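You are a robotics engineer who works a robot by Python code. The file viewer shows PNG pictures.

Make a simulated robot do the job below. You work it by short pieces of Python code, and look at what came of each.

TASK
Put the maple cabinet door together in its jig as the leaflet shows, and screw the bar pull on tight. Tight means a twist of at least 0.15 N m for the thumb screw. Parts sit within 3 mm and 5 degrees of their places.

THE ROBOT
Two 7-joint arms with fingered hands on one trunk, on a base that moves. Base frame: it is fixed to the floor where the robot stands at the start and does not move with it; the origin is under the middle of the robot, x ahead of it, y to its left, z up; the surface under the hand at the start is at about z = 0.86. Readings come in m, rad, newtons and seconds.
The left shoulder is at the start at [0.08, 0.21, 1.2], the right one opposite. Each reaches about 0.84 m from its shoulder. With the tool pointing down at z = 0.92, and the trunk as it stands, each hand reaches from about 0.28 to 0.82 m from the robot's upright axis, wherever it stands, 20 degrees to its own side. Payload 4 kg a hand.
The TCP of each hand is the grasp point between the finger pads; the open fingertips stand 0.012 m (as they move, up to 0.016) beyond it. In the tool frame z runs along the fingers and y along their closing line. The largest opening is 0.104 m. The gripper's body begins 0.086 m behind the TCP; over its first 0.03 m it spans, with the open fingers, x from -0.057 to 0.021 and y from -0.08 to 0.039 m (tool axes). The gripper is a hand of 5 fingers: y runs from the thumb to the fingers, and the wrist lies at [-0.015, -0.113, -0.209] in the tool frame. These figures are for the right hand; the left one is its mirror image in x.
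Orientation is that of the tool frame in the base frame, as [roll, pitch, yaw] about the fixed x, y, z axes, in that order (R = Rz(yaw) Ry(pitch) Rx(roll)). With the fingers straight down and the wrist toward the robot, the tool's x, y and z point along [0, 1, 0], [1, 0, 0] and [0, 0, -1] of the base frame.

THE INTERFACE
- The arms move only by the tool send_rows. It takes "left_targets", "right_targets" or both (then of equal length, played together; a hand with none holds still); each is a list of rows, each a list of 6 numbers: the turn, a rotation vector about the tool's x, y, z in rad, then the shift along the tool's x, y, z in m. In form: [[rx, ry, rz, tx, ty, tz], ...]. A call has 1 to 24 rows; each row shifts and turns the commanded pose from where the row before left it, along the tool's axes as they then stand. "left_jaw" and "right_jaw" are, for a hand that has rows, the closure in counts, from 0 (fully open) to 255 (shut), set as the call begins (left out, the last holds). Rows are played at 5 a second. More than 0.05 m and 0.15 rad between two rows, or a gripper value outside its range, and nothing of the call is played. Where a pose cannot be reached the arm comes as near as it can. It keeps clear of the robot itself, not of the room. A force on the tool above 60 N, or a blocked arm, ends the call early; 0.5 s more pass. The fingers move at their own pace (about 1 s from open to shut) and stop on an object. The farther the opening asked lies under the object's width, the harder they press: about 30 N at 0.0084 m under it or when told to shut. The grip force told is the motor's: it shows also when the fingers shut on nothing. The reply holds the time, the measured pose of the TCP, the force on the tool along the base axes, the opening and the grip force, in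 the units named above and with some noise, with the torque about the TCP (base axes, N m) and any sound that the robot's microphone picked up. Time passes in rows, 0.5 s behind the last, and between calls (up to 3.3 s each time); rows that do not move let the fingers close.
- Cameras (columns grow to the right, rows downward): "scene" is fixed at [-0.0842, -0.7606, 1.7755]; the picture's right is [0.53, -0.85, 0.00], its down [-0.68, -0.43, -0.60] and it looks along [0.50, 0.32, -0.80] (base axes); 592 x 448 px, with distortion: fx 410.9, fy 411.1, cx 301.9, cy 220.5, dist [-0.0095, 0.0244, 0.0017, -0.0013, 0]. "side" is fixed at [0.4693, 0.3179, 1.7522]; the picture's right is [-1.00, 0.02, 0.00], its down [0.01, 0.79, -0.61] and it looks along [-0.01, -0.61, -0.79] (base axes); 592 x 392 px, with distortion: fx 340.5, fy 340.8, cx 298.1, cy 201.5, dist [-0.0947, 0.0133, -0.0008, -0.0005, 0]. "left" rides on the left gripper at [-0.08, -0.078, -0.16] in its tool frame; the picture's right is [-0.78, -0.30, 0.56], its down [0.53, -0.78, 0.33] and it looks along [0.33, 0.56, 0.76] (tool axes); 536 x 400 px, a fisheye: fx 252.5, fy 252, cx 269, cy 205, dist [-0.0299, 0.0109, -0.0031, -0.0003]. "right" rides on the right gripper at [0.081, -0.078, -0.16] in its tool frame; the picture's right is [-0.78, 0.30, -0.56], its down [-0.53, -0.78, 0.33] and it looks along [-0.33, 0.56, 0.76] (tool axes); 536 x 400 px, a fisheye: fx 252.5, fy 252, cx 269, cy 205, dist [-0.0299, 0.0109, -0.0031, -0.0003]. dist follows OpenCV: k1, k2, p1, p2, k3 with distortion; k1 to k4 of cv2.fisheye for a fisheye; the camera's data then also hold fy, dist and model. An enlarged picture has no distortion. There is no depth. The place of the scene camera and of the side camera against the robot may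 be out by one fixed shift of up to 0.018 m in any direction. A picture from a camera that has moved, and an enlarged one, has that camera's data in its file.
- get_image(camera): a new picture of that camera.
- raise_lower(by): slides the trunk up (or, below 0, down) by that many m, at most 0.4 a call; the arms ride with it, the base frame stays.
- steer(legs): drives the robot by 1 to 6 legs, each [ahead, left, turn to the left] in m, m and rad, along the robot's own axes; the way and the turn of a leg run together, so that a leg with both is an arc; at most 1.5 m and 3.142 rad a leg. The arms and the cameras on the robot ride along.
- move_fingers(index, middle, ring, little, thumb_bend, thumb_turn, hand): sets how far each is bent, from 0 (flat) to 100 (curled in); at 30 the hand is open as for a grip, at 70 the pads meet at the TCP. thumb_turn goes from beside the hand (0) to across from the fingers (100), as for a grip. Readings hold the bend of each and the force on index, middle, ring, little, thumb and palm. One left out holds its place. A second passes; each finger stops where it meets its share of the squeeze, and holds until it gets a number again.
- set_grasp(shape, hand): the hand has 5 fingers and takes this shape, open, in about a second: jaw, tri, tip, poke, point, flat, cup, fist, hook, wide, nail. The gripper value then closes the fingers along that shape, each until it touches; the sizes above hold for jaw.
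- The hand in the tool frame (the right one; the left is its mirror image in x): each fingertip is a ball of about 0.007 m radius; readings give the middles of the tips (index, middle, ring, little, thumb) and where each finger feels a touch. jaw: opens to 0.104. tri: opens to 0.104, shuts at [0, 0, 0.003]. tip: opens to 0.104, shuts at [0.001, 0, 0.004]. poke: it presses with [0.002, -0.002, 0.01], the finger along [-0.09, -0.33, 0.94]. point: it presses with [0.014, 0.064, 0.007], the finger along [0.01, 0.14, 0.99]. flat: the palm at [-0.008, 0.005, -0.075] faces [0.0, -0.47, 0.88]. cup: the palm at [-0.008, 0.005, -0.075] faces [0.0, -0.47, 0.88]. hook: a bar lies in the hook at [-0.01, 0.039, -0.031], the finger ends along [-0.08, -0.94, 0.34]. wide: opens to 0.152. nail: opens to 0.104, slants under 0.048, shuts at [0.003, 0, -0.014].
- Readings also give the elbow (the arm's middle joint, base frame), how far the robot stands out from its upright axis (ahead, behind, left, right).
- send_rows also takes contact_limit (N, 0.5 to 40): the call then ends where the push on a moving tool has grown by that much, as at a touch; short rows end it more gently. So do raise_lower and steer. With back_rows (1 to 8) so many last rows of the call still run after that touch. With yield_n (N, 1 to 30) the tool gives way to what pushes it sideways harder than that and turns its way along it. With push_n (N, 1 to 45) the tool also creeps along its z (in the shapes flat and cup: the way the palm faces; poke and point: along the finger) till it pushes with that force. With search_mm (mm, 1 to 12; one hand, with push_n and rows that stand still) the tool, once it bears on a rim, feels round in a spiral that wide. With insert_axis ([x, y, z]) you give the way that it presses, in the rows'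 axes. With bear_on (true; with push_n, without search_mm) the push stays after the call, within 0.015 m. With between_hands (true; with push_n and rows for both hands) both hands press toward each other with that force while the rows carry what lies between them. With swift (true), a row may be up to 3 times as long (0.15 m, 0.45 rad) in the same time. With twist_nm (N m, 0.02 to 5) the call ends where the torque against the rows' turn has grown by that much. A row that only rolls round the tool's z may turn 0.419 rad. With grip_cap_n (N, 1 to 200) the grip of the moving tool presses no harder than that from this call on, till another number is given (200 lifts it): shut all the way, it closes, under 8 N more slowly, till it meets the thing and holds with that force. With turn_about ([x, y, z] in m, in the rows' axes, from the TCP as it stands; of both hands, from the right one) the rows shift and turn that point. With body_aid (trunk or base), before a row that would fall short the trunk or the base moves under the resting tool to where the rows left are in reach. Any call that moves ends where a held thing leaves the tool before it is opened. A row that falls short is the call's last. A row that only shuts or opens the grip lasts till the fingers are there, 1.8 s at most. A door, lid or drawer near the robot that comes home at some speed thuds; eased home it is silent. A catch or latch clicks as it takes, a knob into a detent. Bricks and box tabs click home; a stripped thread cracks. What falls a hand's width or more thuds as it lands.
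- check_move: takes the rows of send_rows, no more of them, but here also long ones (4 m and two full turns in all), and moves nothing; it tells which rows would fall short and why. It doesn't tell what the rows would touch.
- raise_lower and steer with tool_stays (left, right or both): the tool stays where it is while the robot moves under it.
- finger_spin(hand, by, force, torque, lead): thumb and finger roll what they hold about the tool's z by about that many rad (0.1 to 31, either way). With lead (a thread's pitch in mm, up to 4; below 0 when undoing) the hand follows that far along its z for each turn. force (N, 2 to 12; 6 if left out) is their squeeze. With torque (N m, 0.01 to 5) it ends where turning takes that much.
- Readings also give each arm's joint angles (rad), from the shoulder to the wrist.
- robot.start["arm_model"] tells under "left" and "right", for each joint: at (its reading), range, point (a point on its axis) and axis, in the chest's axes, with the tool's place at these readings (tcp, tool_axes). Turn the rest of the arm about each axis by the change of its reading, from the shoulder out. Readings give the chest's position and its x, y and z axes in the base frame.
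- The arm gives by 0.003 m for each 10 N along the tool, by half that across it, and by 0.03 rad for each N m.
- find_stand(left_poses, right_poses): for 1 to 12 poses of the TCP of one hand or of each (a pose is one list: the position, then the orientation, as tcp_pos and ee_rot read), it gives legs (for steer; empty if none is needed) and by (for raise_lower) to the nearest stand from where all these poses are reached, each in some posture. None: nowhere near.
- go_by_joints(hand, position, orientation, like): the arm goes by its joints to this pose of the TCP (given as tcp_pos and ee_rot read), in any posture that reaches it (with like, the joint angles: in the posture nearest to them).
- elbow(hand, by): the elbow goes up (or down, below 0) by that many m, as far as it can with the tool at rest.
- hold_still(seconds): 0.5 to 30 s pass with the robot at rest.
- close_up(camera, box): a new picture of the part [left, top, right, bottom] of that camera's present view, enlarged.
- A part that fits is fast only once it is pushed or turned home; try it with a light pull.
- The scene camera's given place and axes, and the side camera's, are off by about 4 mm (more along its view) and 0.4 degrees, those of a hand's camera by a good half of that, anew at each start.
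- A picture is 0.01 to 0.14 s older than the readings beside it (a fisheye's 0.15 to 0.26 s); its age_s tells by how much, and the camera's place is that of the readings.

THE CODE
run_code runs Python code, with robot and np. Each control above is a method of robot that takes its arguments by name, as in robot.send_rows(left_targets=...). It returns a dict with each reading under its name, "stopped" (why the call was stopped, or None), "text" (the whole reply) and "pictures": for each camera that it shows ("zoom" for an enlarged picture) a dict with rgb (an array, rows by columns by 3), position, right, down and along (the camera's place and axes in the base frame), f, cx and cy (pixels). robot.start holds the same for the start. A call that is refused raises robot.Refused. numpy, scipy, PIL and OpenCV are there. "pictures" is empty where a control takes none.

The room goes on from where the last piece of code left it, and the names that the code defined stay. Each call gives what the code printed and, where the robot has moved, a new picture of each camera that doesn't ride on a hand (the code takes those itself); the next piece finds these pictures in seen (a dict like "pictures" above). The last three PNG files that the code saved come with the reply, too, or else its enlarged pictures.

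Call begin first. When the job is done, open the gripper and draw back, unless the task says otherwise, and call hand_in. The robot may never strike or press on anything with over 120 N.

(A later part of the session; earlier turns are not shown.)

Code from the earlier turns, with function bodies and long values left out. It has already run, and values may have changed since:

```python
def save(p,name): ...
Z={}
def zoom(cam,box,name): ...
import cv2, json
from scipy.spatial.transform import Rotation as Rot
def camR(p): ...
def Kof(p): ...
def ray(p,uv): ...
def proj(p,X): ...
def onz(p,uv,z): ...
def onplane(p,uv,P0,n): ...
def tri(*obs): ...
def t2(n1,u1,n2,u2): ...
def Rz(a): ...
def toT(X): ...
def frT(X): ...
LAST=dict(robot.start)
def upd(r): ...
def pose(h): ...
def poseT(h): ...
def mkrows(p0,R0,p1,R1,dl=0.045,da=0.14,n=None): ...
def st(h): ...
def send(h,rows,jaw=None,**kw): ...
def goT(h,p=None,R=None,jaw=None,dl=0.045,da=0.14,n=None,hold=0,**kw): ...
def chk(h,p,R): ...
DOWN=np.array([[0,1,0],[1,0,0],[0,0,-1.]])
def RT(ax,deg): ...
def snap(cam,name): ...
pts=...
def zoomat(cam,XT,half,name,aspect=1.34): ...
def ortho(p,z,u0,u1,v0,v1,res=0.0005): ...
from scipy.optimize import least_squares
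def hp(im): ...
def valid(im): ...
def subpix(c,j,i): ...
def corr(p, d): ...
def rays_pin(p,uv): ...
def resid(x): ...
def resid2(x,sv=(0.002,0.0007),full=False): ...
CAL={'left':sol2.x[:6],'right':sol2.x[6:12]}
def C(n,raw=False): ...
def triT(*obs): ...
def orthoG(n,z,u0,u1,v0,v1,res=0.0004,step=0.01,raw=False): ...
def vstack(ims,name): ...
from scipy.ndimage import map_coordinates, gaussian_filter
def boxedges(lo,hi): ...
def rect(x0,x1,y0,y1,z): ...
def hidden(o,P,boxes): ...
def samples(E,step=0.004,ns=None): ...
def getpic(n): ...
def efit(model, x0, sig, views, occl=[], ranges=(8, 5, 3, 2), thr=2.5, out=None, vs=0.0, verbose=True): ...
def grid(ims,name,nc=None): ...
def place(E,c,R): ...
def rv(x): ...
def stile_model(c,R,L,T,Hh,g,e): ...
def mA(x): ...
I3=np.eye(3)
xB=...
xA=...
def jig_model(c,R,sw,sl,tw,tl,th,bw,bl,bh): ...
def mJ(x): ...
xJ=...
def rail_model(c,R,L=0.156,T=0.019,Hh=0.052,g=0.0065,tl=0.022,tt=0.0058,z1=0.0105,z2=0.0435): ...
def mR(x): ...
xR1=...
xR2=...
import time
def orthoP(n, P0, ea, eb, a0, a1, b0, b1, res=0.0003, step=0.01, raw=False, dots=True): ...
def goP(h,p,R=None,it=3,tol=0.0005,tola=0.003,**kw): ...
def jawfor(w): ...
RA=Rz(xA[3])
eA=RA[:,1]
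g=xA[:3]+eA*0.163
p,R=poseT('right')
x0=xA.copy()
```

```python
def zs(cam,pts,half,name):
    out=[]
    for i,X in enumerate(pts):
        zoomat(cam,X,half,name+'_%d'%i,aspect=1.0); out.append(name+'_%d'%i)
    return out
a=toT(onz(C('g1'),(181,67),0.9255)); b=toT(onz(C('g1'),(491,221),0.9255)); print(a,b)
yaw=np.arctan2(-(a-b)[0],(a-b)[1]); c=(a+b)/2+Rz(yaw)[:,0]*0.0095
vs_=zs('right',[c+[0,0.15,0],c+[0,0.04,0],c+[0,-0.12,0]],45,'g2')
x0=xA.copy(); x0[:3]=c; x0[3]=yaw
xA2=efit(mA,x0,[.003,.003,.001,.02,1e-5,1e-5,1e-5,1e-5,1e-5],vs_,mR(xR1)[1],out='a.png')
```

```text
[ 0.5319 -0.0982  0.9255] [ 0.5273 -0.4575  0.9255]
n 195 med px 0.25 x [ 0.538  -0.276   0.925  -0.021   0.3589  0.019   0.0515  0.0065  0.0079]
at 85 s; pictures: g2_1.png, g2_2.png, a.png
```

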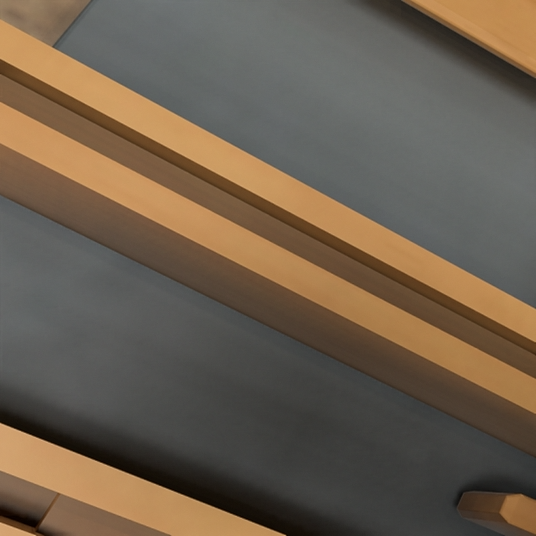

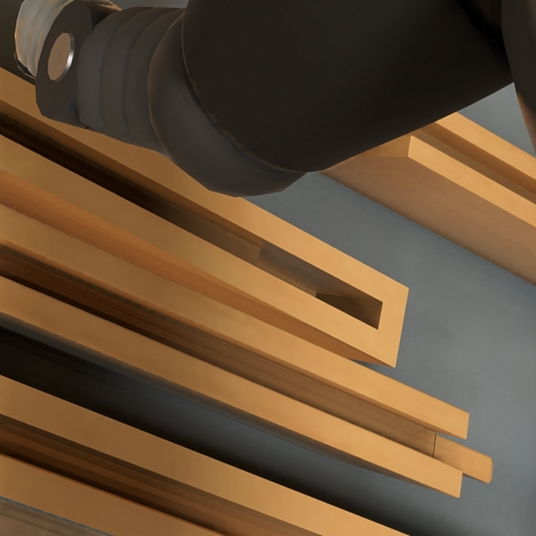

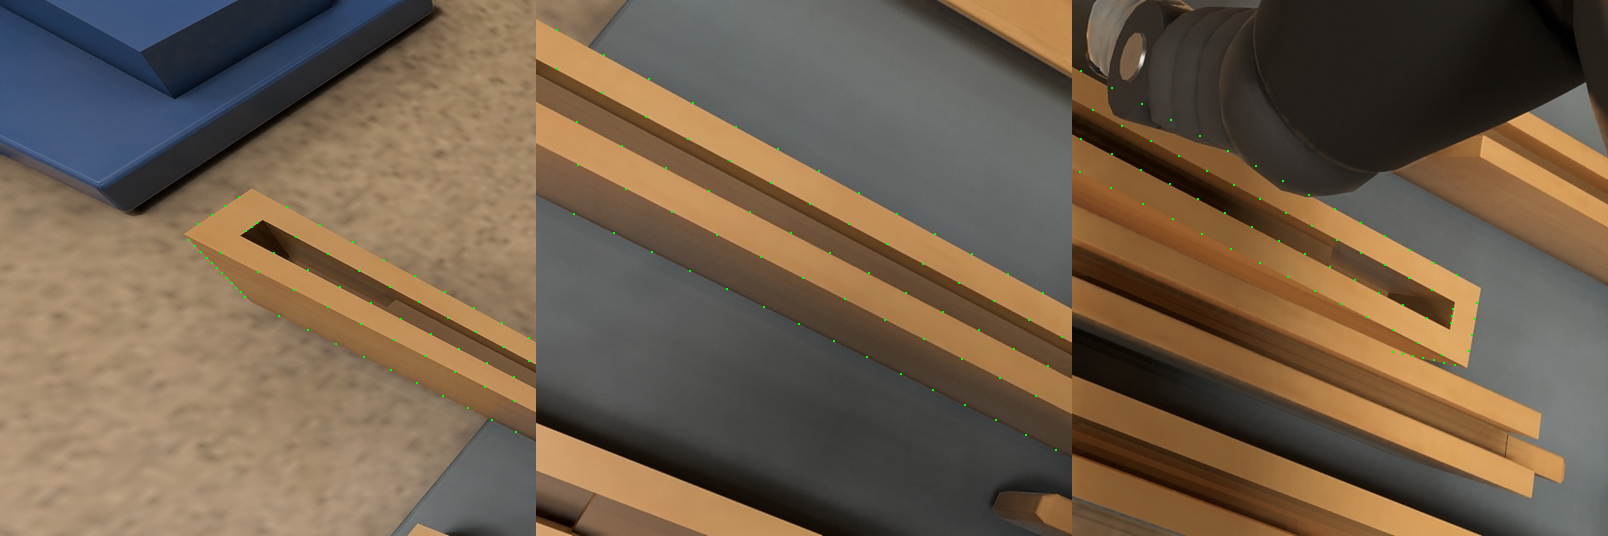

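```python
RA=Rz(xA2[3]); g=xA2[:3]+RA[:,1]*0.002+RA[:,0]*0.001; g[2]=0.912
Rg=Rz(xA2[3]+0.04)@DOWN
goT('right',g+[0,0,0.04],Rg,jaw=165); goP('right',g+[0,0,0.035],Rg,it=1); st('right')
goT('right',g,Rg,dl=0.01,contact_limit=4); st('right')
if not LAST['stopped']:
    send('right',[[0.]*6]*2,jaw=255,grip_cap_n=30); st('right'); print(LAST['right_fingertips'])
    p,R=poseT('right'); goT('right',p+[0,0,0.015],R,dl=0.004,hold=3); st('right')
vs_=zs('right',[g+[0,0.15,0.02],g+[0,0.05,0.02],g+[0,-0.12,0.02]],45,'g2'); grid(vs_,'a.png')
```

```text
right T [ 0.5382 -0.2747  0.9479] x [-0.015  1.     0.   ] y [ 1.     0.015 -0.001] z [-0.001 -0.    -1.   ] F [0.9 0.6 0.4] M [-0.03  0.01  0.06] open 0.0369 grip 0.0 ff [0.0, 0.0, 0.0, 0.0, 0.0, 0.0] stopped None
right T [ 0.5396 -0.2725  0.9125] x [-0.015  1.     0.   ] y [ 1.     0.015 -0.001] z [-0.001 -0.    -1.   ] F [-1.3  0.6 -0.2] M [0. 0. 0.] open 0.0369 grip 0.0 ff [0.1, 0.1, 0.0, 0.0, 0.0, 0.0] stopped None
right T [ 0.5396 -0.2726  0.9123] x [-0.017  1.    -0.001] y [ 1.     0.017 -0.003] z [-0.003 -0.001 -1.   ] F [ 0.6 -0.7 -0.3] M [-0.05  0.01  0.06] open 0.0137 grip 29.8 ff [14.4, 5.2, 4.2, 0.9, 24.3, 0.1] stopped None
[[0.0067, 0.0121, 0.0043], [-0.0104, 0.012, 0.0033], [-0.0283, 0.011, 0.0008], [-0.0426, 0.0105, -0.0117], [0.0001, -0.0161, 0.0031]]
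right T [ 0.5377 -0.2738  0.9284] x [-0.017  1.     0.   ] y [ 1.     0.017 -0.001] z [-0.001 -0.    -1.   ] F [ 0.2  0.6 -3. ] M [0.02 0.01 0.08] open 0.0099 grip 30.1 ff [15.6, 7.5, 4.7, 0.1, 27.4, 0.0] stopped None
at 92 s; pictures: scene, side, g2_1.png, g2_2.png, a.png
```

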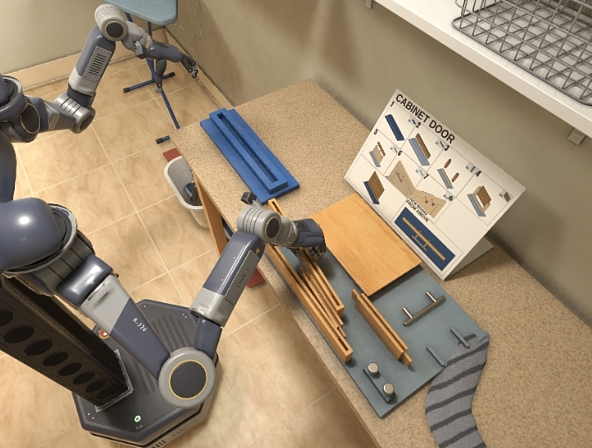

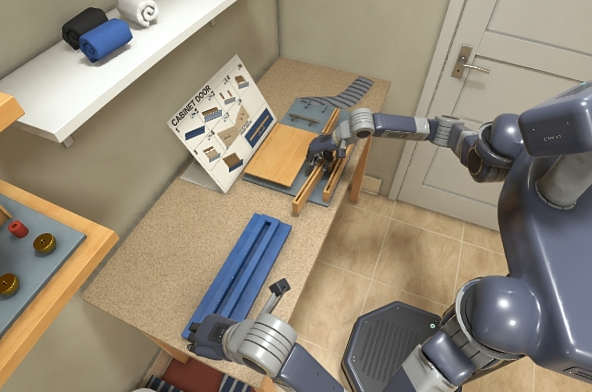

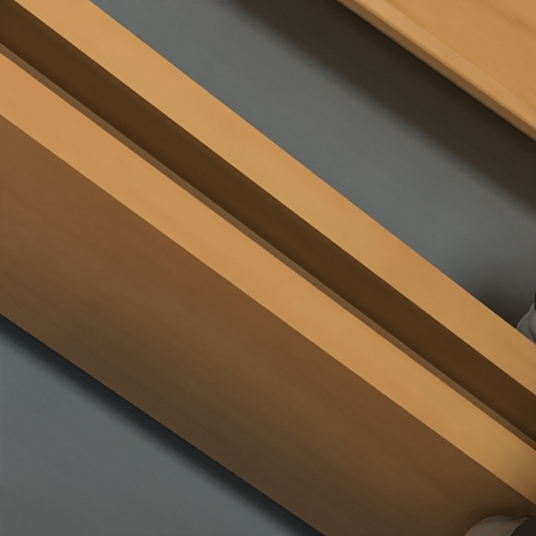

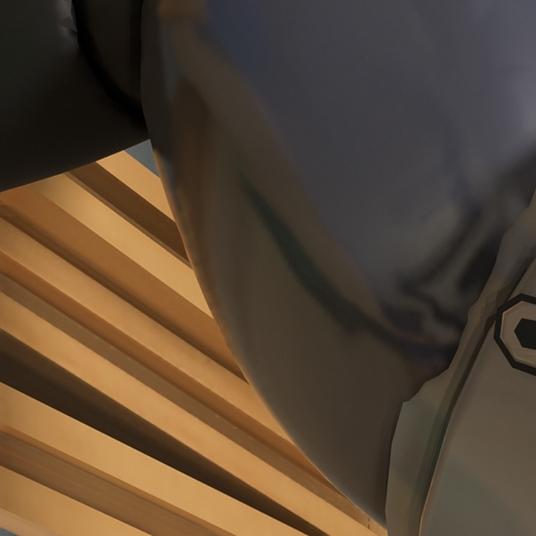

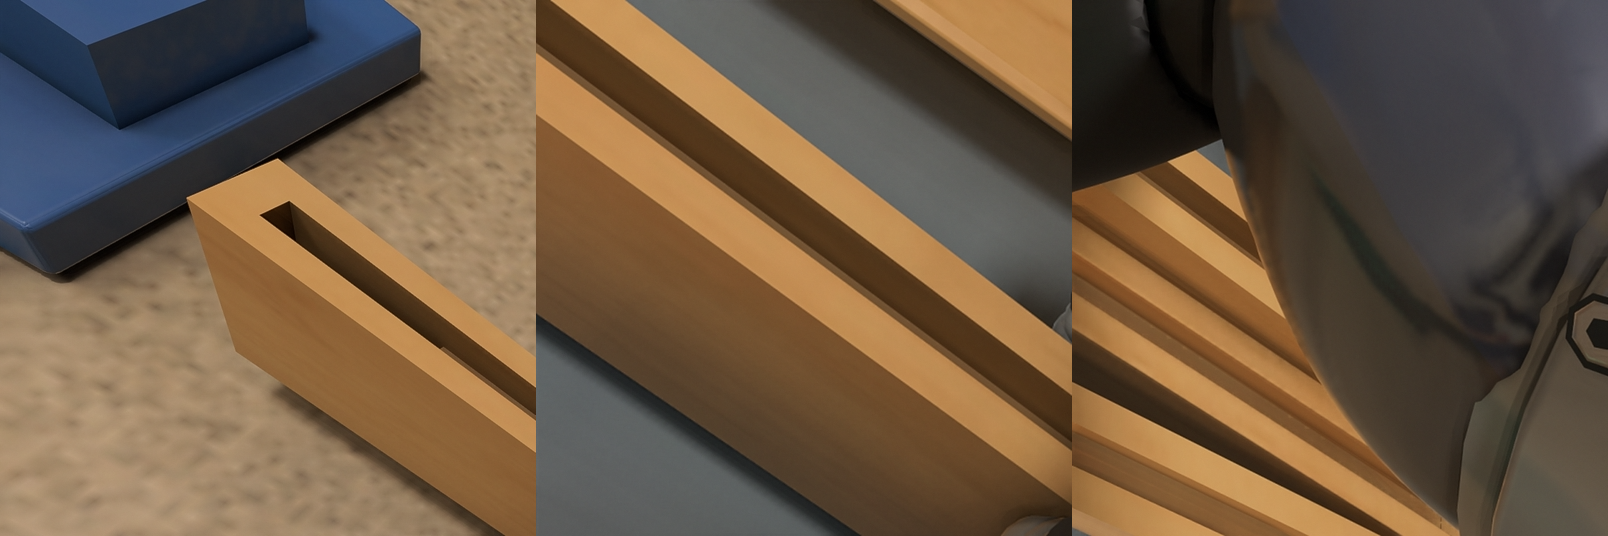

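```python
from scipy.optimize import differential_evolution
def gsearch(model,x0,rng,views,occl=[],blur=2.5,cap=6,iters=40,pop=12,seed=0):
    x0=np.array(x0,float); rng=np.array(rng,float); fr=np.where(rng>1e-4)[0]; pics=[getpic(v) for v in views]
    E,B=model(x0); P,D,ns=samples(E,step=0.006); Gs=[];vis=[]
    for p in pics:
        im=np.asarray(p['rgb']).astype(np.float32); g=cv2.GaussianBlur(im,(0,0),blur)
        Gs.append(np.concatenate([cv2.Sobel(g,cv2.CV_32F,1,0)/8,cv2.Sobel(g,cv2.CV_32F,0,1)/8],2)*blur)
        vis.append(~hidden(toT(p['position']),P,list(B)+list(occl)))
    def f(y):
        x=x0.copy(); x[fr]+=y*rng[fr]; P,D,_=samples(model(x)[0],ns=ns); s=0
        for p,G_,v in zip(pics,Gs,vis):
            uv=proj(p,frT(P[v])); t=proj(p,frT(P[v]+D[v]*1e-3))-uv; t/=np.linalg.norm(t,axis=1)[:,None]+1e-9
            H,W=G_.shape[:2]; ok=(uv[:,0]>0)&(uv[:,0]<W-1)&(uv[:,1]>0)&(uv[:,1]<H-1)
            g=G_[np.round(uv[ok,1]).astype(int),np.round(uv[ok,0]).astype(int)]; t=t[ok]
            gn=np.linalg.norm(-g[:,:3]*t[:,1:2]+g[:,3:]*t[:,0:1],axis=1); gt=np.linalg.norm(g[:,:3]*t[:,0:1]+g[:,3:]*t[:,1:2],axis=1)
            s+=np.tanh(np.maximum(gn-2*gt,0)/cap).sum()
        return -s
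    r=differential_evolution(f,[(-1,1)]*len(fr),maxiter=iters,popsize=pop,seed=seed,polish=False,tol=1e-3,x0=np.zeros(len(fr)))
    x=x0.copy(); x[fr]+=r.x*rng[fr]; print('search',round(-r.fun,1),x); return x
SD=(0.3589,0.019,0.0517,0.0065,0.008)
def mS6(R0): return lambda x: stile_model(x[:3],rv(x[3:6])@R0,*SD)
p,R=poseT('right'); goT('right',p+[0,0,0.06],R,dl=0.015)
goT('right',[0.605,0.157,0.975],Rz(0.05)@DOWN,dl=0.03,hold=3); st('right'); print(LAST['right_fingertips'])
p,R=poseT('right')
vs_=zs('right',[p+[0,0.15,-0.01],p+[0,0.06,-0.01]],50,'g2')
x0=np.r_[p+[0,-0.003,0.012],0,0,0.0]
t=time.time(); x=gsearch(mS6(I3),x0,[.006,.005,.006,.06,.08,.06],vs_); print(time.time()-t)
x=efit(mS6(I3),x,[.002]*3+[.03]*3,vs_,out='a.png')
```

```text
right T [0.6033 0.1563 0.9752] x [-0.052  0.999  0.006] y [0.999 0.052 0.005] z [ 0.004  0.006 -1.   ] F [ 0.4 -0.  -2.3] M [ 0.03 -0.03  0.  ] open 0.0085 grip 29.7 ff [17.0, 5.9, 4.4, 0.0, 27.3, 0.0] stopped None
[[0.0041, 0.0121, 0.0041], [-0.0107, 0.0108, 0.0039], [-0.0271, 0.0081, -0.001], [-0.0419, 0.0081, -0.0136], [0.0006, -0.0157, 0.0031]]
search 87.0 [ 0.6035  0.156   0.9812  0.0441  0.0177 -0.0589]
7.9321770668029785
n 94 med px 0.15 x [ 0.6013  0.1612  0.9857 -0.0281  0.0179 -0.1031]
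at 98 s; pictures: scene, side, g2_0.png, g2_1.png, a.png
```

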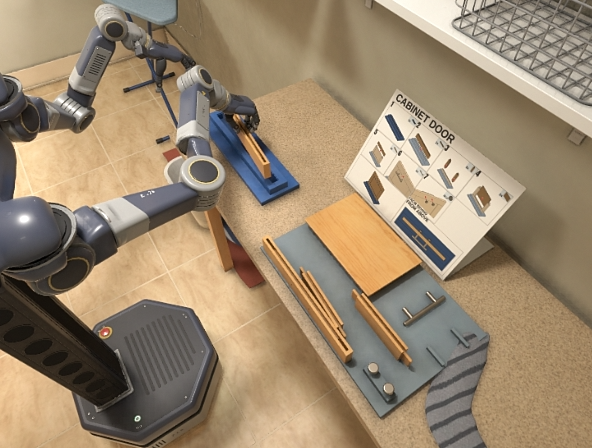

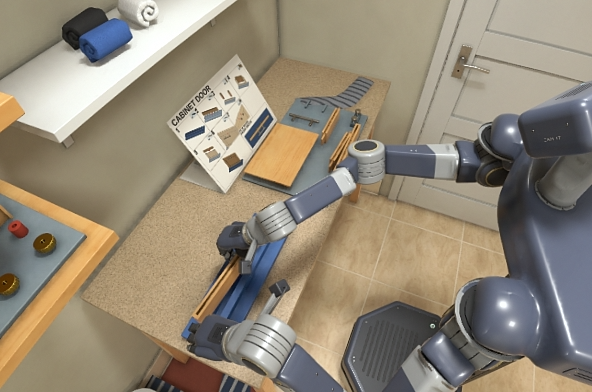

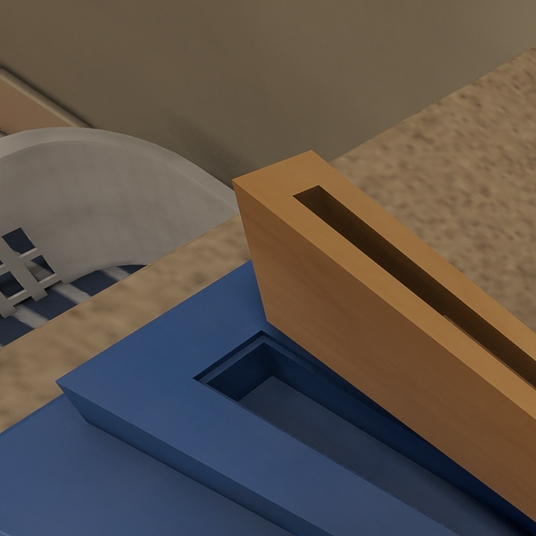

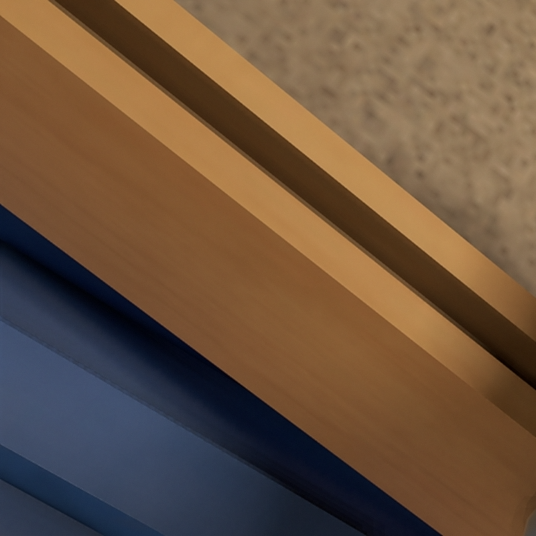

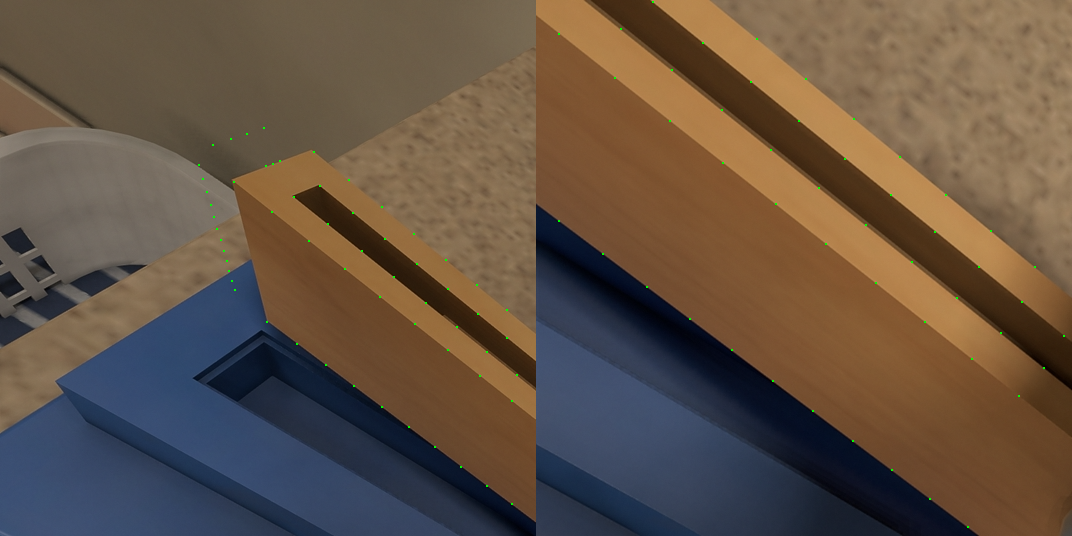

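```python
for i in range(2):
    upd(robot.hold_still(seconds=1.5)); print(LAST['right_fingertips'],LAST['right_finger forces'],LAST['right_bend'])
def cornerT(x,sx,sy,dz=0): return x[:3]+Rz(x[3])@np.array([sx*0.0095,sy*0.1794,dz])
JC=lambda a,b,z: xJ[:3]+Rz(xJ[3])@np.array([a,b,z])
xA[2]=xB[2]=0.9255
kn={'B_left_top_front':cornerT(xB,-1,1),'B_left_top_back':cornerT(xB,1,1),'A_left_top_front':cornerT(xA,-1,1),'A_left_top_back':cornerT(xA,1,1),'B_right_top_front':cornerT(xB,-1,-1),'B_right_top_back':cornerT(xB,1,-1),'A_right_top_front':cornerT(xA,-1,-1),
 'top_right_front':JC(-.03,-.1995,0),'top_right_back':JC(.03,-.1995,0),'top_left_front':JC(-.03,.1995,0),'top_left_back':JC(.03,.1995,0)}
pk=dict(pts); pk.update({'B_left_top_front':('z1',(58,60),'z4',(267,340)),'B_left_top_back':('z1',(86,45),'z4',(248,335)),'A_left_top_front':('z1',(270,150),'z4',(245,243)),'A_left_top_back':('z1',(299,134),'z4',(228,239)),'B_right_top_front':('z2',(187,191),'z4',(366,126)),'B_right_top_back':('z2',(214,173),'z4',(352,124)),'A_right_top_front':('z2',(427,296),'z4',(334,58))})
for cam,k in(('scene',0),('side',2)):
    f=lambda d: np.r_[np.concatenate([proj(corr(Z[pk[n][k]],d),frT(X))[0]-pk[n][k+1] for n,X in kn.items()]),d/np.r_[[.01]*3,[.015]*3]]
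    s=least_squares(f,np.zeros(6),x_scale=1e-3); CAL[cam]=s.x; print(cam,s.x,np.abs(s.fun[:-6]).mean())
for n in('z1','z2','z3','z7'): Z[n]['cam']='scene'
for n in('z4','z5','z8'): Z[n]['cam']='side'
def edgeobs(p,P,D,B,rg,thr=2.5):
    g_=gaussian_filter(np.asarray(p['rgb']).astype(float),(0.8,0.8,0))
    uv=proj(p,frT(P)); t=proj(p,frT(P+D*1e-3))-uv; t/=np.linalg.norm(t,axis=1)[:,None]+1e-9; nr=np.c_[-t[:,1],t[:,0]]; H,W=g_.shape[:2]
    idx=np.where(~hidden(toT(p['position']),P,B)&(uv[:,0]>rg+2)&(uv[:,0]<W-rg-3)&(uv[:,1]>rg+2)&(uv[:,1]<H-rg-3))[0]; s=np.arange(-rg-.5,rg+.51,.25)
    Q=uv[idx,None,:]+nr[idx,None,:]*s[None,:,None]
    prof=np.stack([map_coordinates(g_[...,c],[Q[...,1],Q[...,0]],order=1) for c in range(3)],-1)
    g=np.linalg.norm(prof[:,4:]-prof[:,:-4],axis=2)/3**.5; sm=s[2:-2]; j=g.argmax(1); ok=(g.max(1)>thr)&(j>0)&(j<len(sm)-1)
    return P[idx][ok],(uv[idx]+nr[idx]*sm[j][:,None])[ok],nr[idx][ok]
E=mA(xA)[0]+mA(xB)[0]+mJ(xJ)[0][:-4]; Bx=mA(xA)[1]+mA(xB)[1]+mJ(xJ)[1]+mR(xR1)[1]+mR(xR2)[1]; P,D,_=samples(E)
for cam,ns_ in(('scene',['z1','z2','z7']),('side',['z4','z8'])):
    for rg in(3,2,1.5):
        ob=[edgeobs(C(n),P,D,Bx,rg) for n in ns_]
        f=lambda d: np.r_[np.concatenate([((proj(corr(Z[n],d),frT(o[0]))-o[1])*o[2]).sum(1) for n,o in zip(ns_,ob)]),d/np.r_[[.01]*3,[.015]*3]]
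        s=least_squares(f,CAL[cam],x_scale=1e-3,loss='soft_l1',f_scale=0.5); CAL[cam]=s.x
    print(cam,s.x,np.median(np.abs(s.fun[:-6])),len(s.fun))
p,R=poseT('right')
vs_=zs('right',[p+[0.015,0.15,-0.01],p+[0,0.06,-0.01]],50,'g2')+zs('scene',[p+[-0.01,-0.11,-0.02]],38,'g3')+zs('side',[p+[0.0,0.10,-0.02]],38,'g4')
x[:3]-=rv(x[3:6])[:,1]*0.008
x=efit(mS6(I3),x,[.002]*3+[.03]*3,vs_,out='a.png',vs=0.0007)
```

```text
[[0.0041, 0.0121, 0.0041], [-0.0107, 0.0108, 0.0039], [-0.0271, 0.0081, -0.001], [-0.0419, 0.0081, -0.0136], [0.0006, -0.0157, 0.0031]] [16.9, 6.2, 4.2, 0.0, 27.3, 0.0] [66.0, 68.0, 70.0, 71.0, 63.0, 100.0]
[[0.0069, 0.0119, 0.0039], [-0.0107, 0.0108, 0.0039], [-0.0251, 0.0103, -0.0002], [-0.0419, 0.0081, -0.0136], [0.0006, -0.0157, 0.0031]] [17.6, 6.5, 4.3, 0.2, 28.5, 0.0] [66.0, 67.0, 69.0, 71.0, 63.0, 100.0]
scene [-0.0087 -0.0135  0.0016  0.0137 -0.0146 -0.0179] 0.7443807079263446
side [-0.0033  0.0064  0.0074 -0.0006 -0.0132 -0.003 ] 0.7957859933135357
scene [-0.0023 -0.0083 -0.0037  0.0083 -0.0073 -0.0145] 0.28308579291368097 841
side [-0.004   0.0091  0.0019 -0.0033 -0.0134 -0.0009] 0.2504605672923032 778
n 205 med px 0.26 x [ 0.6003  0.1512  0.9873 -0.0276  0.0209 -0.0908] ('shifts', array([-0.3,  0. , -0.2, -0.2,  0. , -0.3,  0.4,  0.3,  0.4,  0.1, -0.5,  0.2]))
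at 101 s; pictures: scene, side, g3_0.png, g4_0.png, a.png
```

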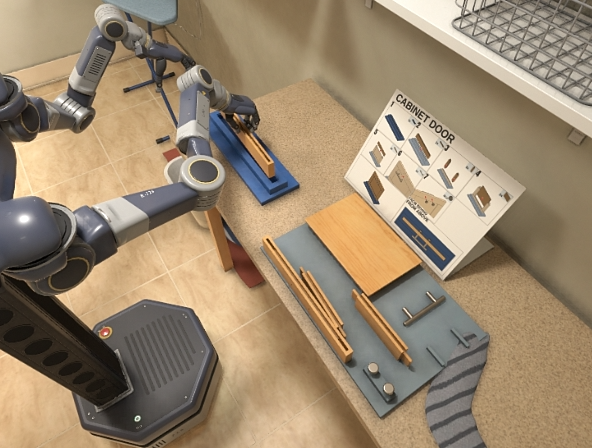

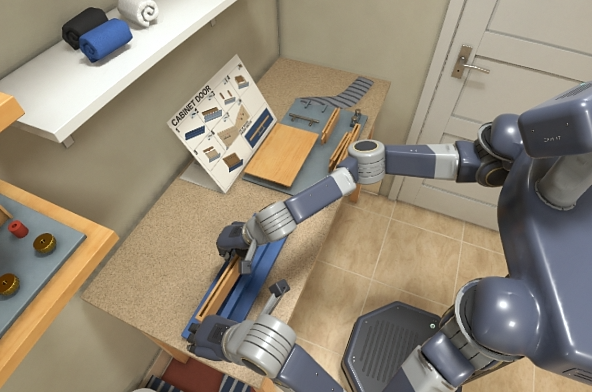

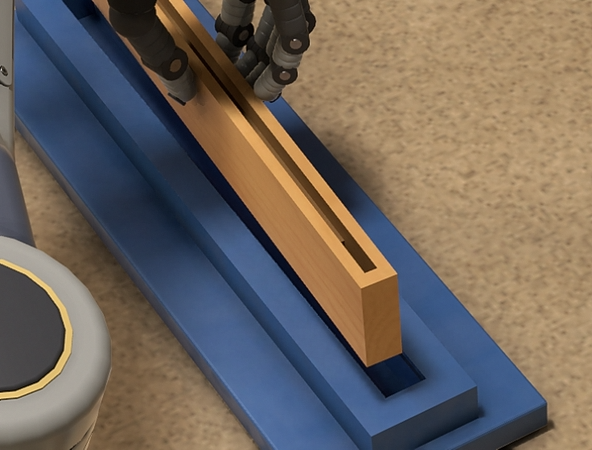

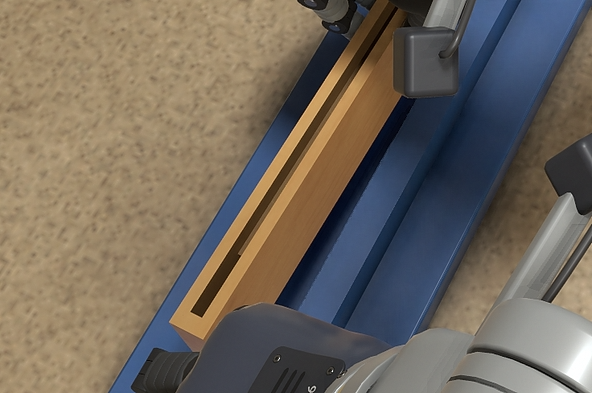

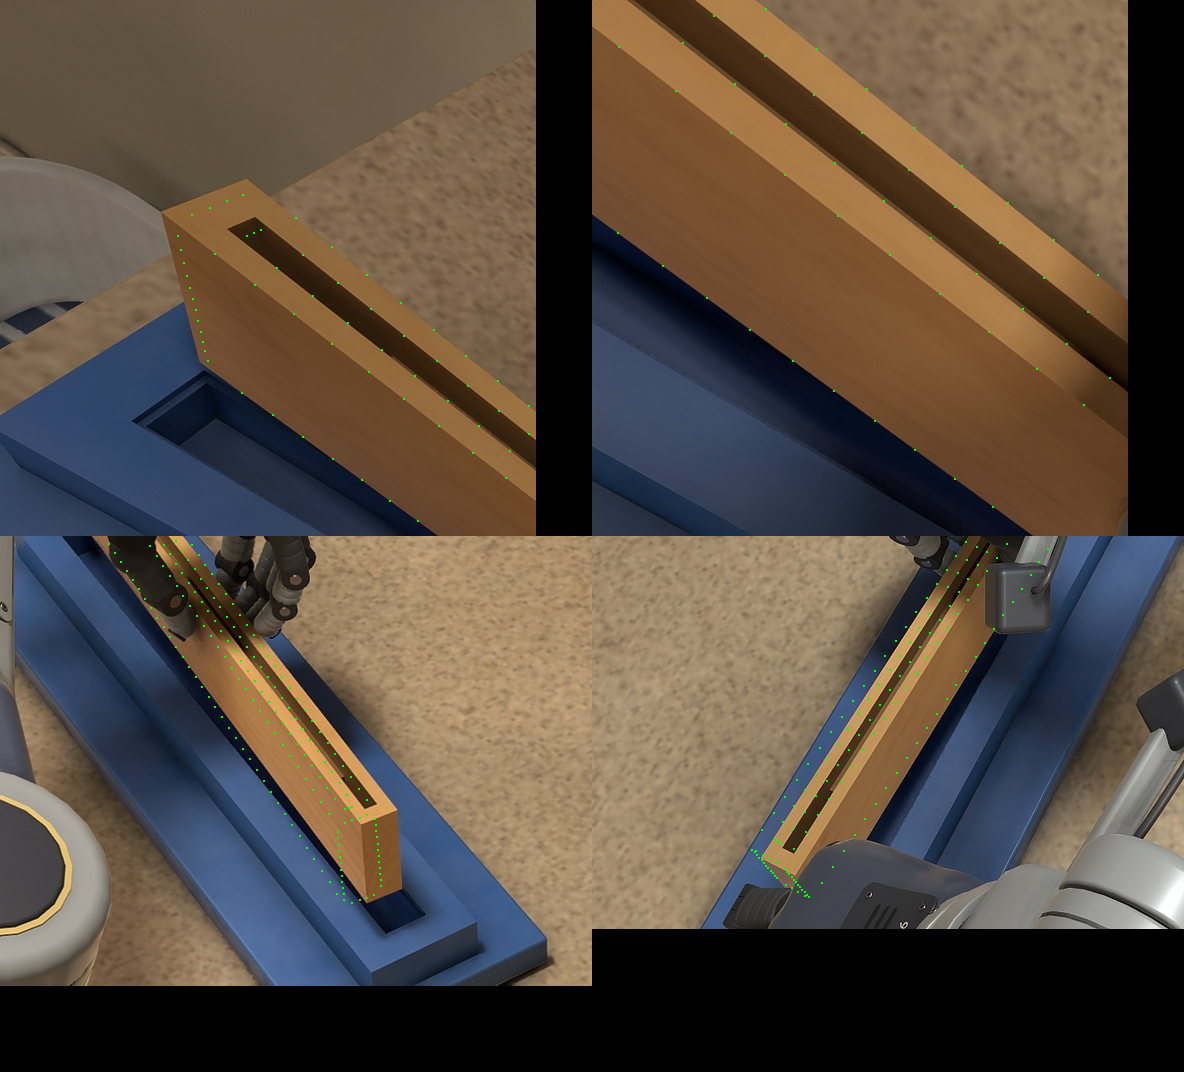

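```python
def pnp(obs,x0,R0,sig=(.01,.2)):
    # obs: (view, uv, point in the part's frame)
    f=lambda x: np.r_[np.concatenate([proj(getpic(n),frT(x[:3]+rv(x[3:6])@R0@np.array(P)))[0]-uv for n,uv,P in obs]),(x-x0)/np.repeat(sig,3)]
    s=least_squares(f,np.array(x0,float),x_scale=1e-3); print('pnp',s.x,'res',np.abs(s.fun[:-6]).mean().round(2)); return s.x
L2=0.1794
x=pnp([('g2_0',(162,213),(-.0095,L2,0)),('g2_0',(247,180),(.0095,L2,0)),('g2_0',(201,362),(-.0095,L2,-.0517)),
 ('g3_0',(360,288),(-.0095,-L2,0)),('g3_0',(397,274),(.0095,-L2,0)),('g3_0',(366,367),(-.0095,-L2,-.0517)),('g4_0',(169,322),(.0095,L2,0))],x,I3)
x=efit(mS6(I3),x,[.002]*3+[.03]*3,vs_,out='a.png',vs=0.0007)
for i in range(8):
    upd(robot.hold_still(seconds=0.5))
    v2=zs('right',[p+[0.015,0.15,-0.01],p+[0,0.06,-0.01]],50,'g5')
    xx=efit(mS6(I3),x,[.001]*3+[.03]*3,v2,ranges=(16,10,5,3,2))
grid(v2,'b.png'); print(LAST['right_finger forces'],LAST['right_fingertips'])
```

```text
pnp [ 0.6048  0.1513  0.9866 -0.0097  0.0054 -0.0528] res 2.28
n 286 med px 0.17 x [ 0.6055  0.1503  0.9867 -0.0209  0.0264 -0.0404] ('shifts', array([ 0.9, -0.1,  0.4, -0.2, -0. , -0.4, -3. ,  0.3, -1.1,  2.4, -0.4,  1. ]))
n 55 med px 0.17 x [ 0.6063  0.1502  0.9872 -0.0138  0.0236 -0.0363] 
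n 55 med px 0.13 x [ 0.6063  0.1502  0.9872 -0.0137  0.0227 -0.0364] 
n 54 med px 0.13 x [ 0.6063  0.1503  0.9873 -0.0138  0.022  -0.0364] 
n 52 med px 0.18 x [ 0.6064  0.1502  0.9873 -0.0125  0.0226 -0.0388] 
n 53 med px 0.16 x [ 0.6063  0.1503  0.9873 -0.0133  0.0214 -0.0396] 
n 53 med px 0.17 x [ 0.6063  0.1503  0.9873 -0.0126  0.0213 -0.0393] 
n 103 med px 0.19 x [ 0.6007  0.1533  0.9865 -0.0123  0.0236 -0.0624] 
n 103 med px 0.16 x [ 0.6007  0.1532  0.9865 -0.0124  0.0237 -0.0623] 
[17.9, 6.3, 3.0, 0.1, 27.0, 0.0] [[0.0062, 0.0114, 0.0038], [-0.0107, 0.0108, 0.0039], [-0.0269, 0.0095, -0.0005], [-0.0419, 0.0081, -0.0136], [0.0006, -0.0157, 0.0031]]
at 105 s; pictures: scene, side, g5_0.png, g5_1.png, b.png
```

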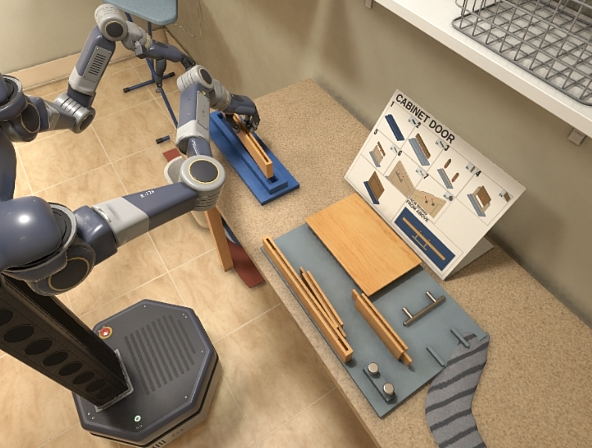

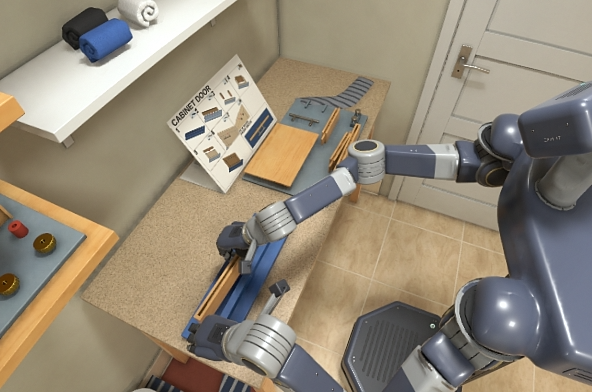

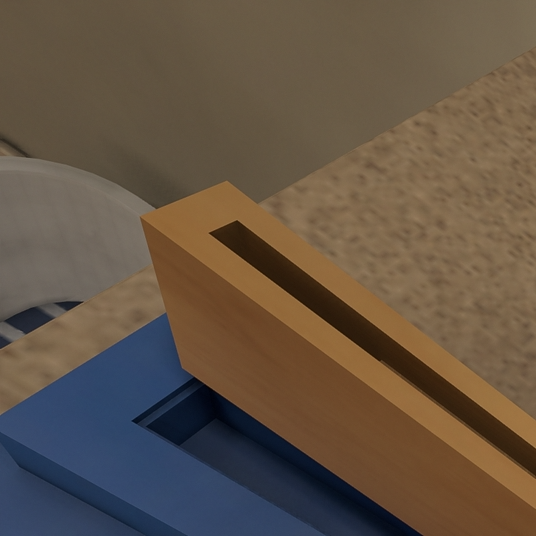

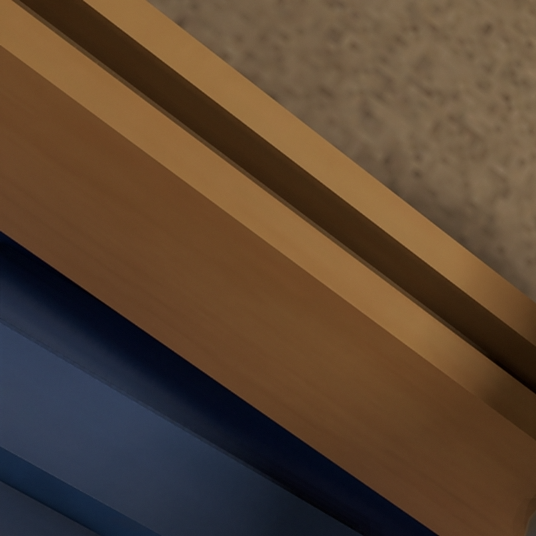

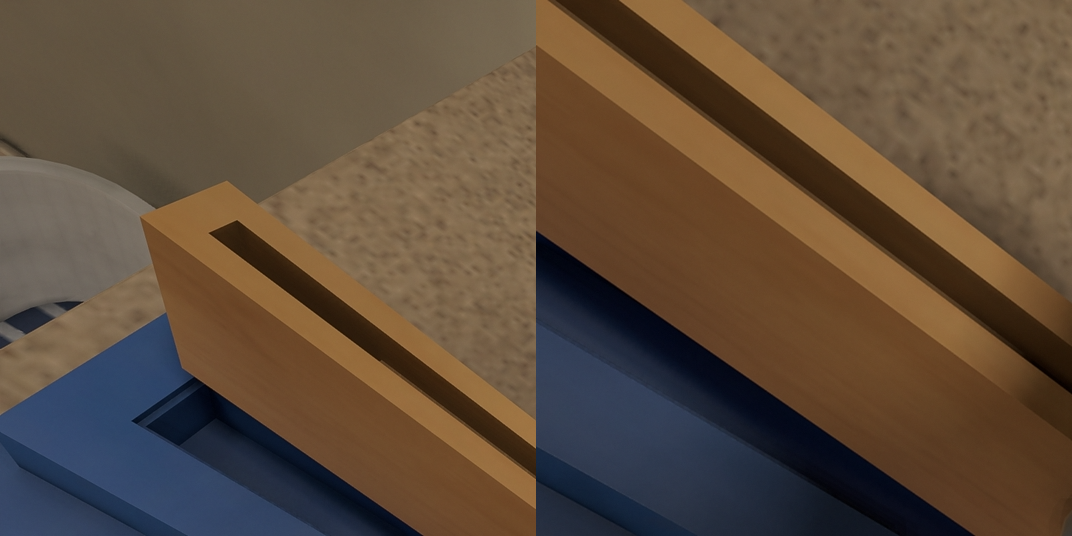

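```python
_GC={}
def escore(model,x,views,occl=[],blur=1.5,cap=6):
    E,B=model(x); P,D,ns=samples(E,step=0.003); s=0
    for v in views:
        p=getpic(v); key=(id(p['rgb']),blur)
        if key not in _GC:
            if len(_GC)>30: _GC.clear()
            g=cv2.GaussianBlur(np.asarray(p['rgb']).astype(np.float32),(0,0),blur)
            _GC[key]=(np.concatenate([cv2.Sobel(g,cv2.CV_32F,1,0)/8,cv2.Sobel(g,cv2.CV_32F,0,1)/8],2)*blur,p['rgb'])
        G_=_GC[key][0]; vv=~hidden(toT(p['position']),P,list(B)+list(occl))
        uv=proj(p,frT(P[vv])); t=proj(p,frT(P[vv]+D[vv]*1e-3))-uv; t/=np.linalg.norm(t,axis=1)[:,None]+1e-9
        H,W=G_.shape[:2]; ok=(uv[:,0]>0)&(uv[:,0]<W-1)&(uv[:,1]>0)&(uv[:,1]<H-1)
        g=G_[np.round(uv[ok,1]).astype(int),np.round(uv[ok,0]).astype(int)]; t=t[ok]
        gn=np.linalg.norm(-g[:,:3]*t[:,1:2]+g[:,3:]*t[:,0:1],axis=1); gt=np.linalg.norm(g[:,:3]*t[:,0:1]+g[:,3:]*t[:,1:2],axis=1)
        s+=np.tanh(np.maximum(gn-2*gt,0)/cap).sum()
    return s
def mfit(model,x0,spread,views,occl=[],n=10,out=None,vs=0.0007,sig=None,seed=0):
    rs=np.random.RandomState(seed); spread=np.array(spread,float); sig=spread if sig is None else sig
    best=np.array(x0,float); bs=-1; al=[]
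    for i in range(n):
        xs=best+(rs.randn(len(best))*spread*(rs.rand(len(best))<0.5) if i else 0)
        try: x=efit(model,xs,sig,views,occl,ranges=(20,10,5,3),verbose=False)
        except Exception as e: continue
        s=escore(model,x,views,occl,blur=2.5); al.append(int(s))
        if s>bs: bs,best=s,x
    print('scores',al)
    return efit(model,best,sig,views,occl,ranges=(6,4,3,2),vs=vs,out=out)
upd(robot.hold_still(seconds=1.0))
def lookA():
    p,R=poseT('right')
    return zs('right',[p+[0.005,0.15,-0.01],p+[0,0.06,-0.01]],50,'g2')+zs('scene',[p+[-0.005,-0.11,-0.02]],38,'g3')+zs('side',[p+[0.0,0.10,-0.02]],38,'g4')
t=time.time(); x=mfit(mS6(I3),xx,[.003]*3+[.015]*3,lookA(),out='a.png'); print(time.time()-t)
```

```text
scores [390, 299, 318, 390, 390, 388, 388, 272, 389, 390]
n 398 med px 0.13 x [ 0.6014  0.1526  0.9868 -0.0175  0.0253 -0.0649] ('shifts', array([-0.7,  1.3, -0. , -0.8,  0. , -0.2,  0.9, -1. , -0.3,  0.6, -0.4,  0.5]))
37.18286204338074
at 106 s; pictures: scene, side, g3_0.png, g4_0.png, a.png
```

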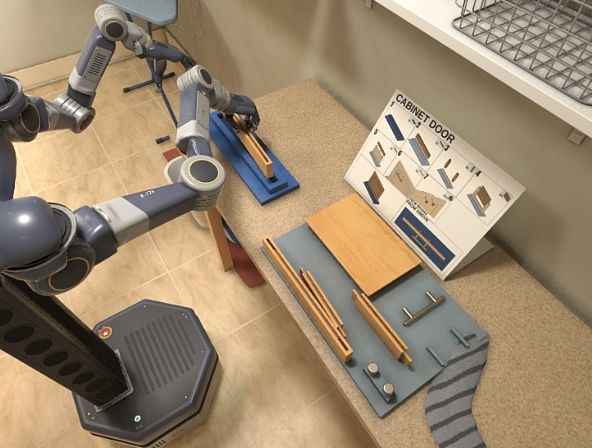

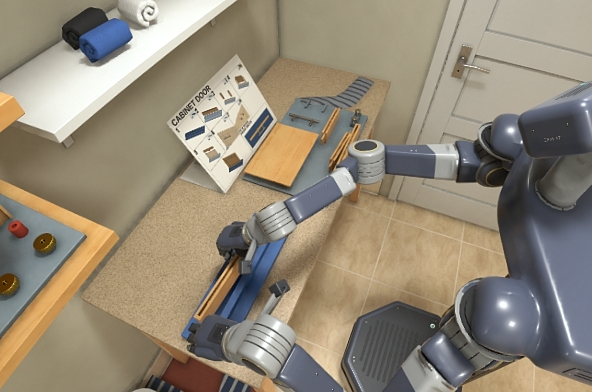

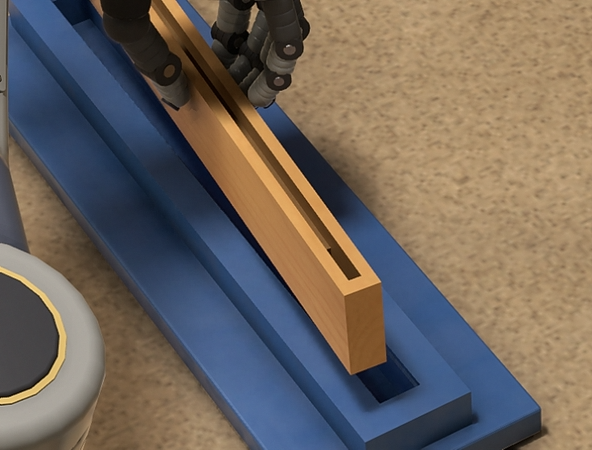

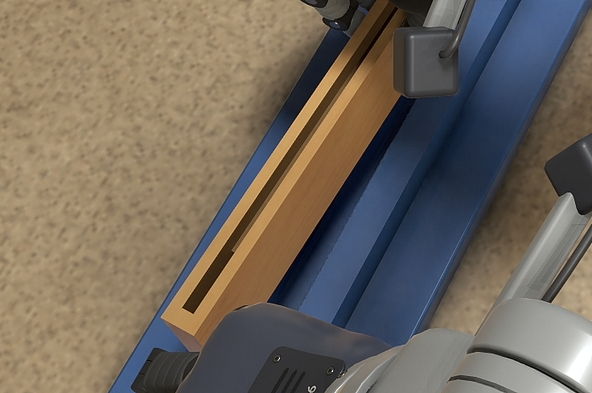

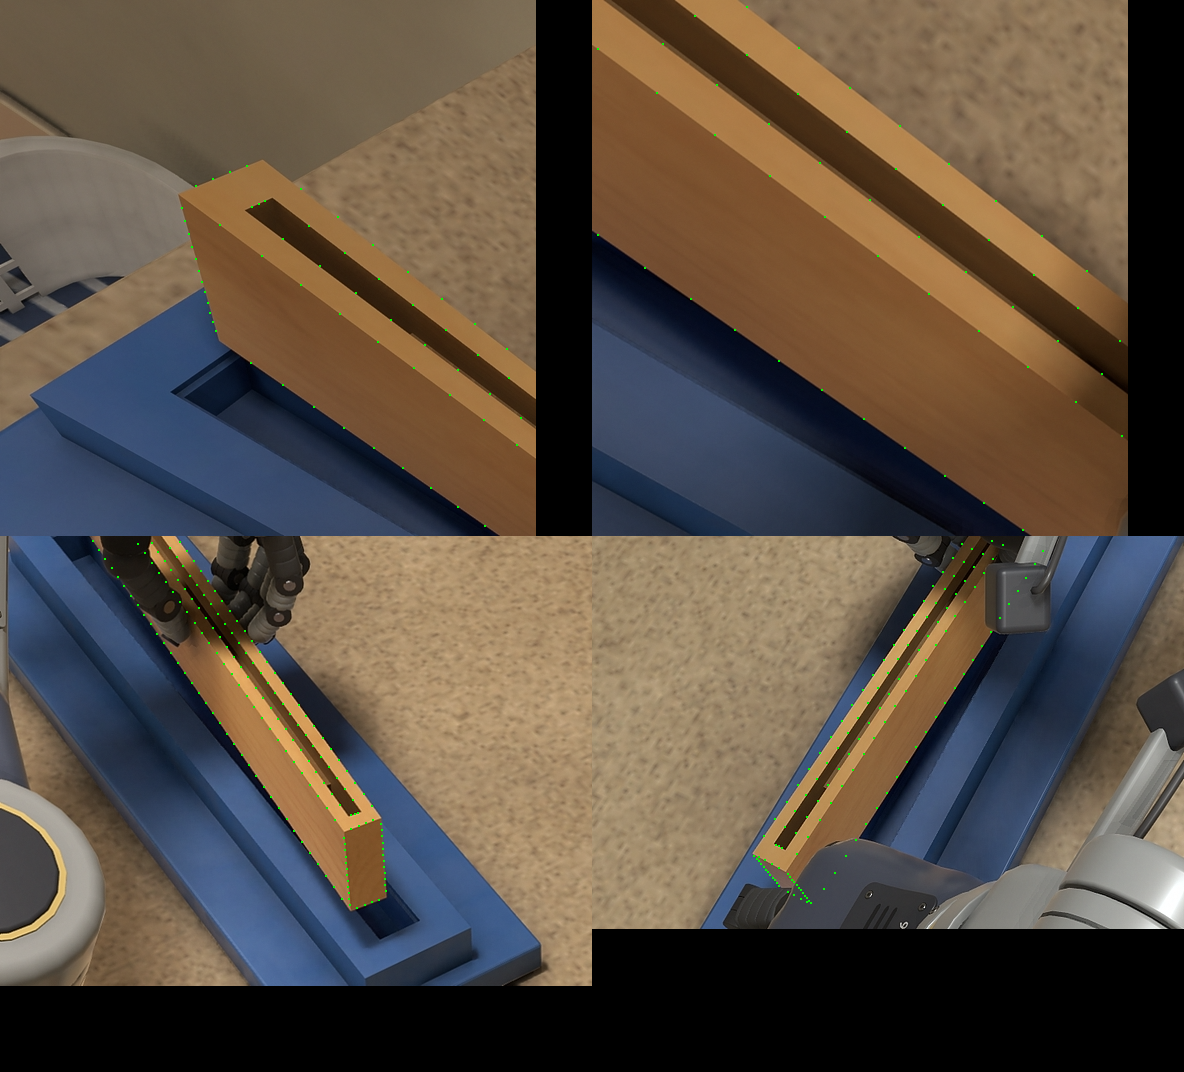

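```python
def tgt(h,c,Rp,c2,Rp2):
    p,R=poseT(h); D=Rp2@Rp.T; return np.array(c2)+D@(p-c),D@R
RJ=Rz(xJ[3])
c2=xJ[:3]+[0,0,0.0517+0.004]
pt,Rt=tgt('right',x[:3],rv(x[3:6]),c2,RJ)
goT('right',pt+[0,0,0.008],Rt,dl=0.006,da=0.02)
goT('right',pt,Rt,dl=0.003,hold=3); st('right'); print(pt,Rt[:,0])
vA=lookA()
x=mfit(mS6(I3),np.r_[c2,0,0,xJ[3]],[.002]*3+[.01]*3,vA,out='a.png',n=5)
for v in vA:
    xs=efit(mS6(I3),x,[.001]*3+[1e-6]*3,[v],ranges=(4,3,2),verbose=False)
    xj=efit(mJ,xJ,[.001]*3+[1e-6]*8,[v],mS6(I3)(x)[1],ranges=(6,4,3,2),verbose=False)
    print(v,'stile-jig',(xs[:3]-xj[:3])*1000,'jig',(xj[:3]-xJ[:3])*1000)
```

```text
right T [0.6081 0.1618 0.9516] x [-0.122  0.992  0.025] y [0.992 0.121 0.03 ] z [ 0.026  0.028 -0.999] F [-0.4  0.1 -2.7] M [ 0.03  0.   -0.02] open 0.0086 grip 29.7 ff [18.0, 6.3, 3.0, 0.0, 27.0, 0.1] stopped None
[0.6071 0.161  0.9509] [-0.1227  0.9922  0.0223]
scores [368, 253, 371, 371, 371]
n 376 med px 0.15 x [0.6061 0.1562 0.9616 0.0027 0.002  0.0038] ('shifts', array([-0.8,  0.2,  0.1, -0.9, -0. ,  0.3,  0.7, -0.7, -0.1,  0.6, -0.1,  0.4]))
g2_0 stile-jig [ 1.1407 -1.2483 55.6118] jig [-1.1514  0.8525 -0.0424]
g2_1 stile-jig [ 0.9885 -0.4512 56.924 ] jig [-0.1254 -0.0007 -1.7691]
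g3_0 stile-jig [ 1.275  -1.472  55.4106] jig [ 0.3508  0.1792 -0.1512]
g4_0 stile-jig [ 1.0066 -0.7826 57.1975] jig [ 0.4399  0.0029 -1.3509]
at 108 s; pictures: scene, side, g3_0.png, g4_0.png, a.png
```

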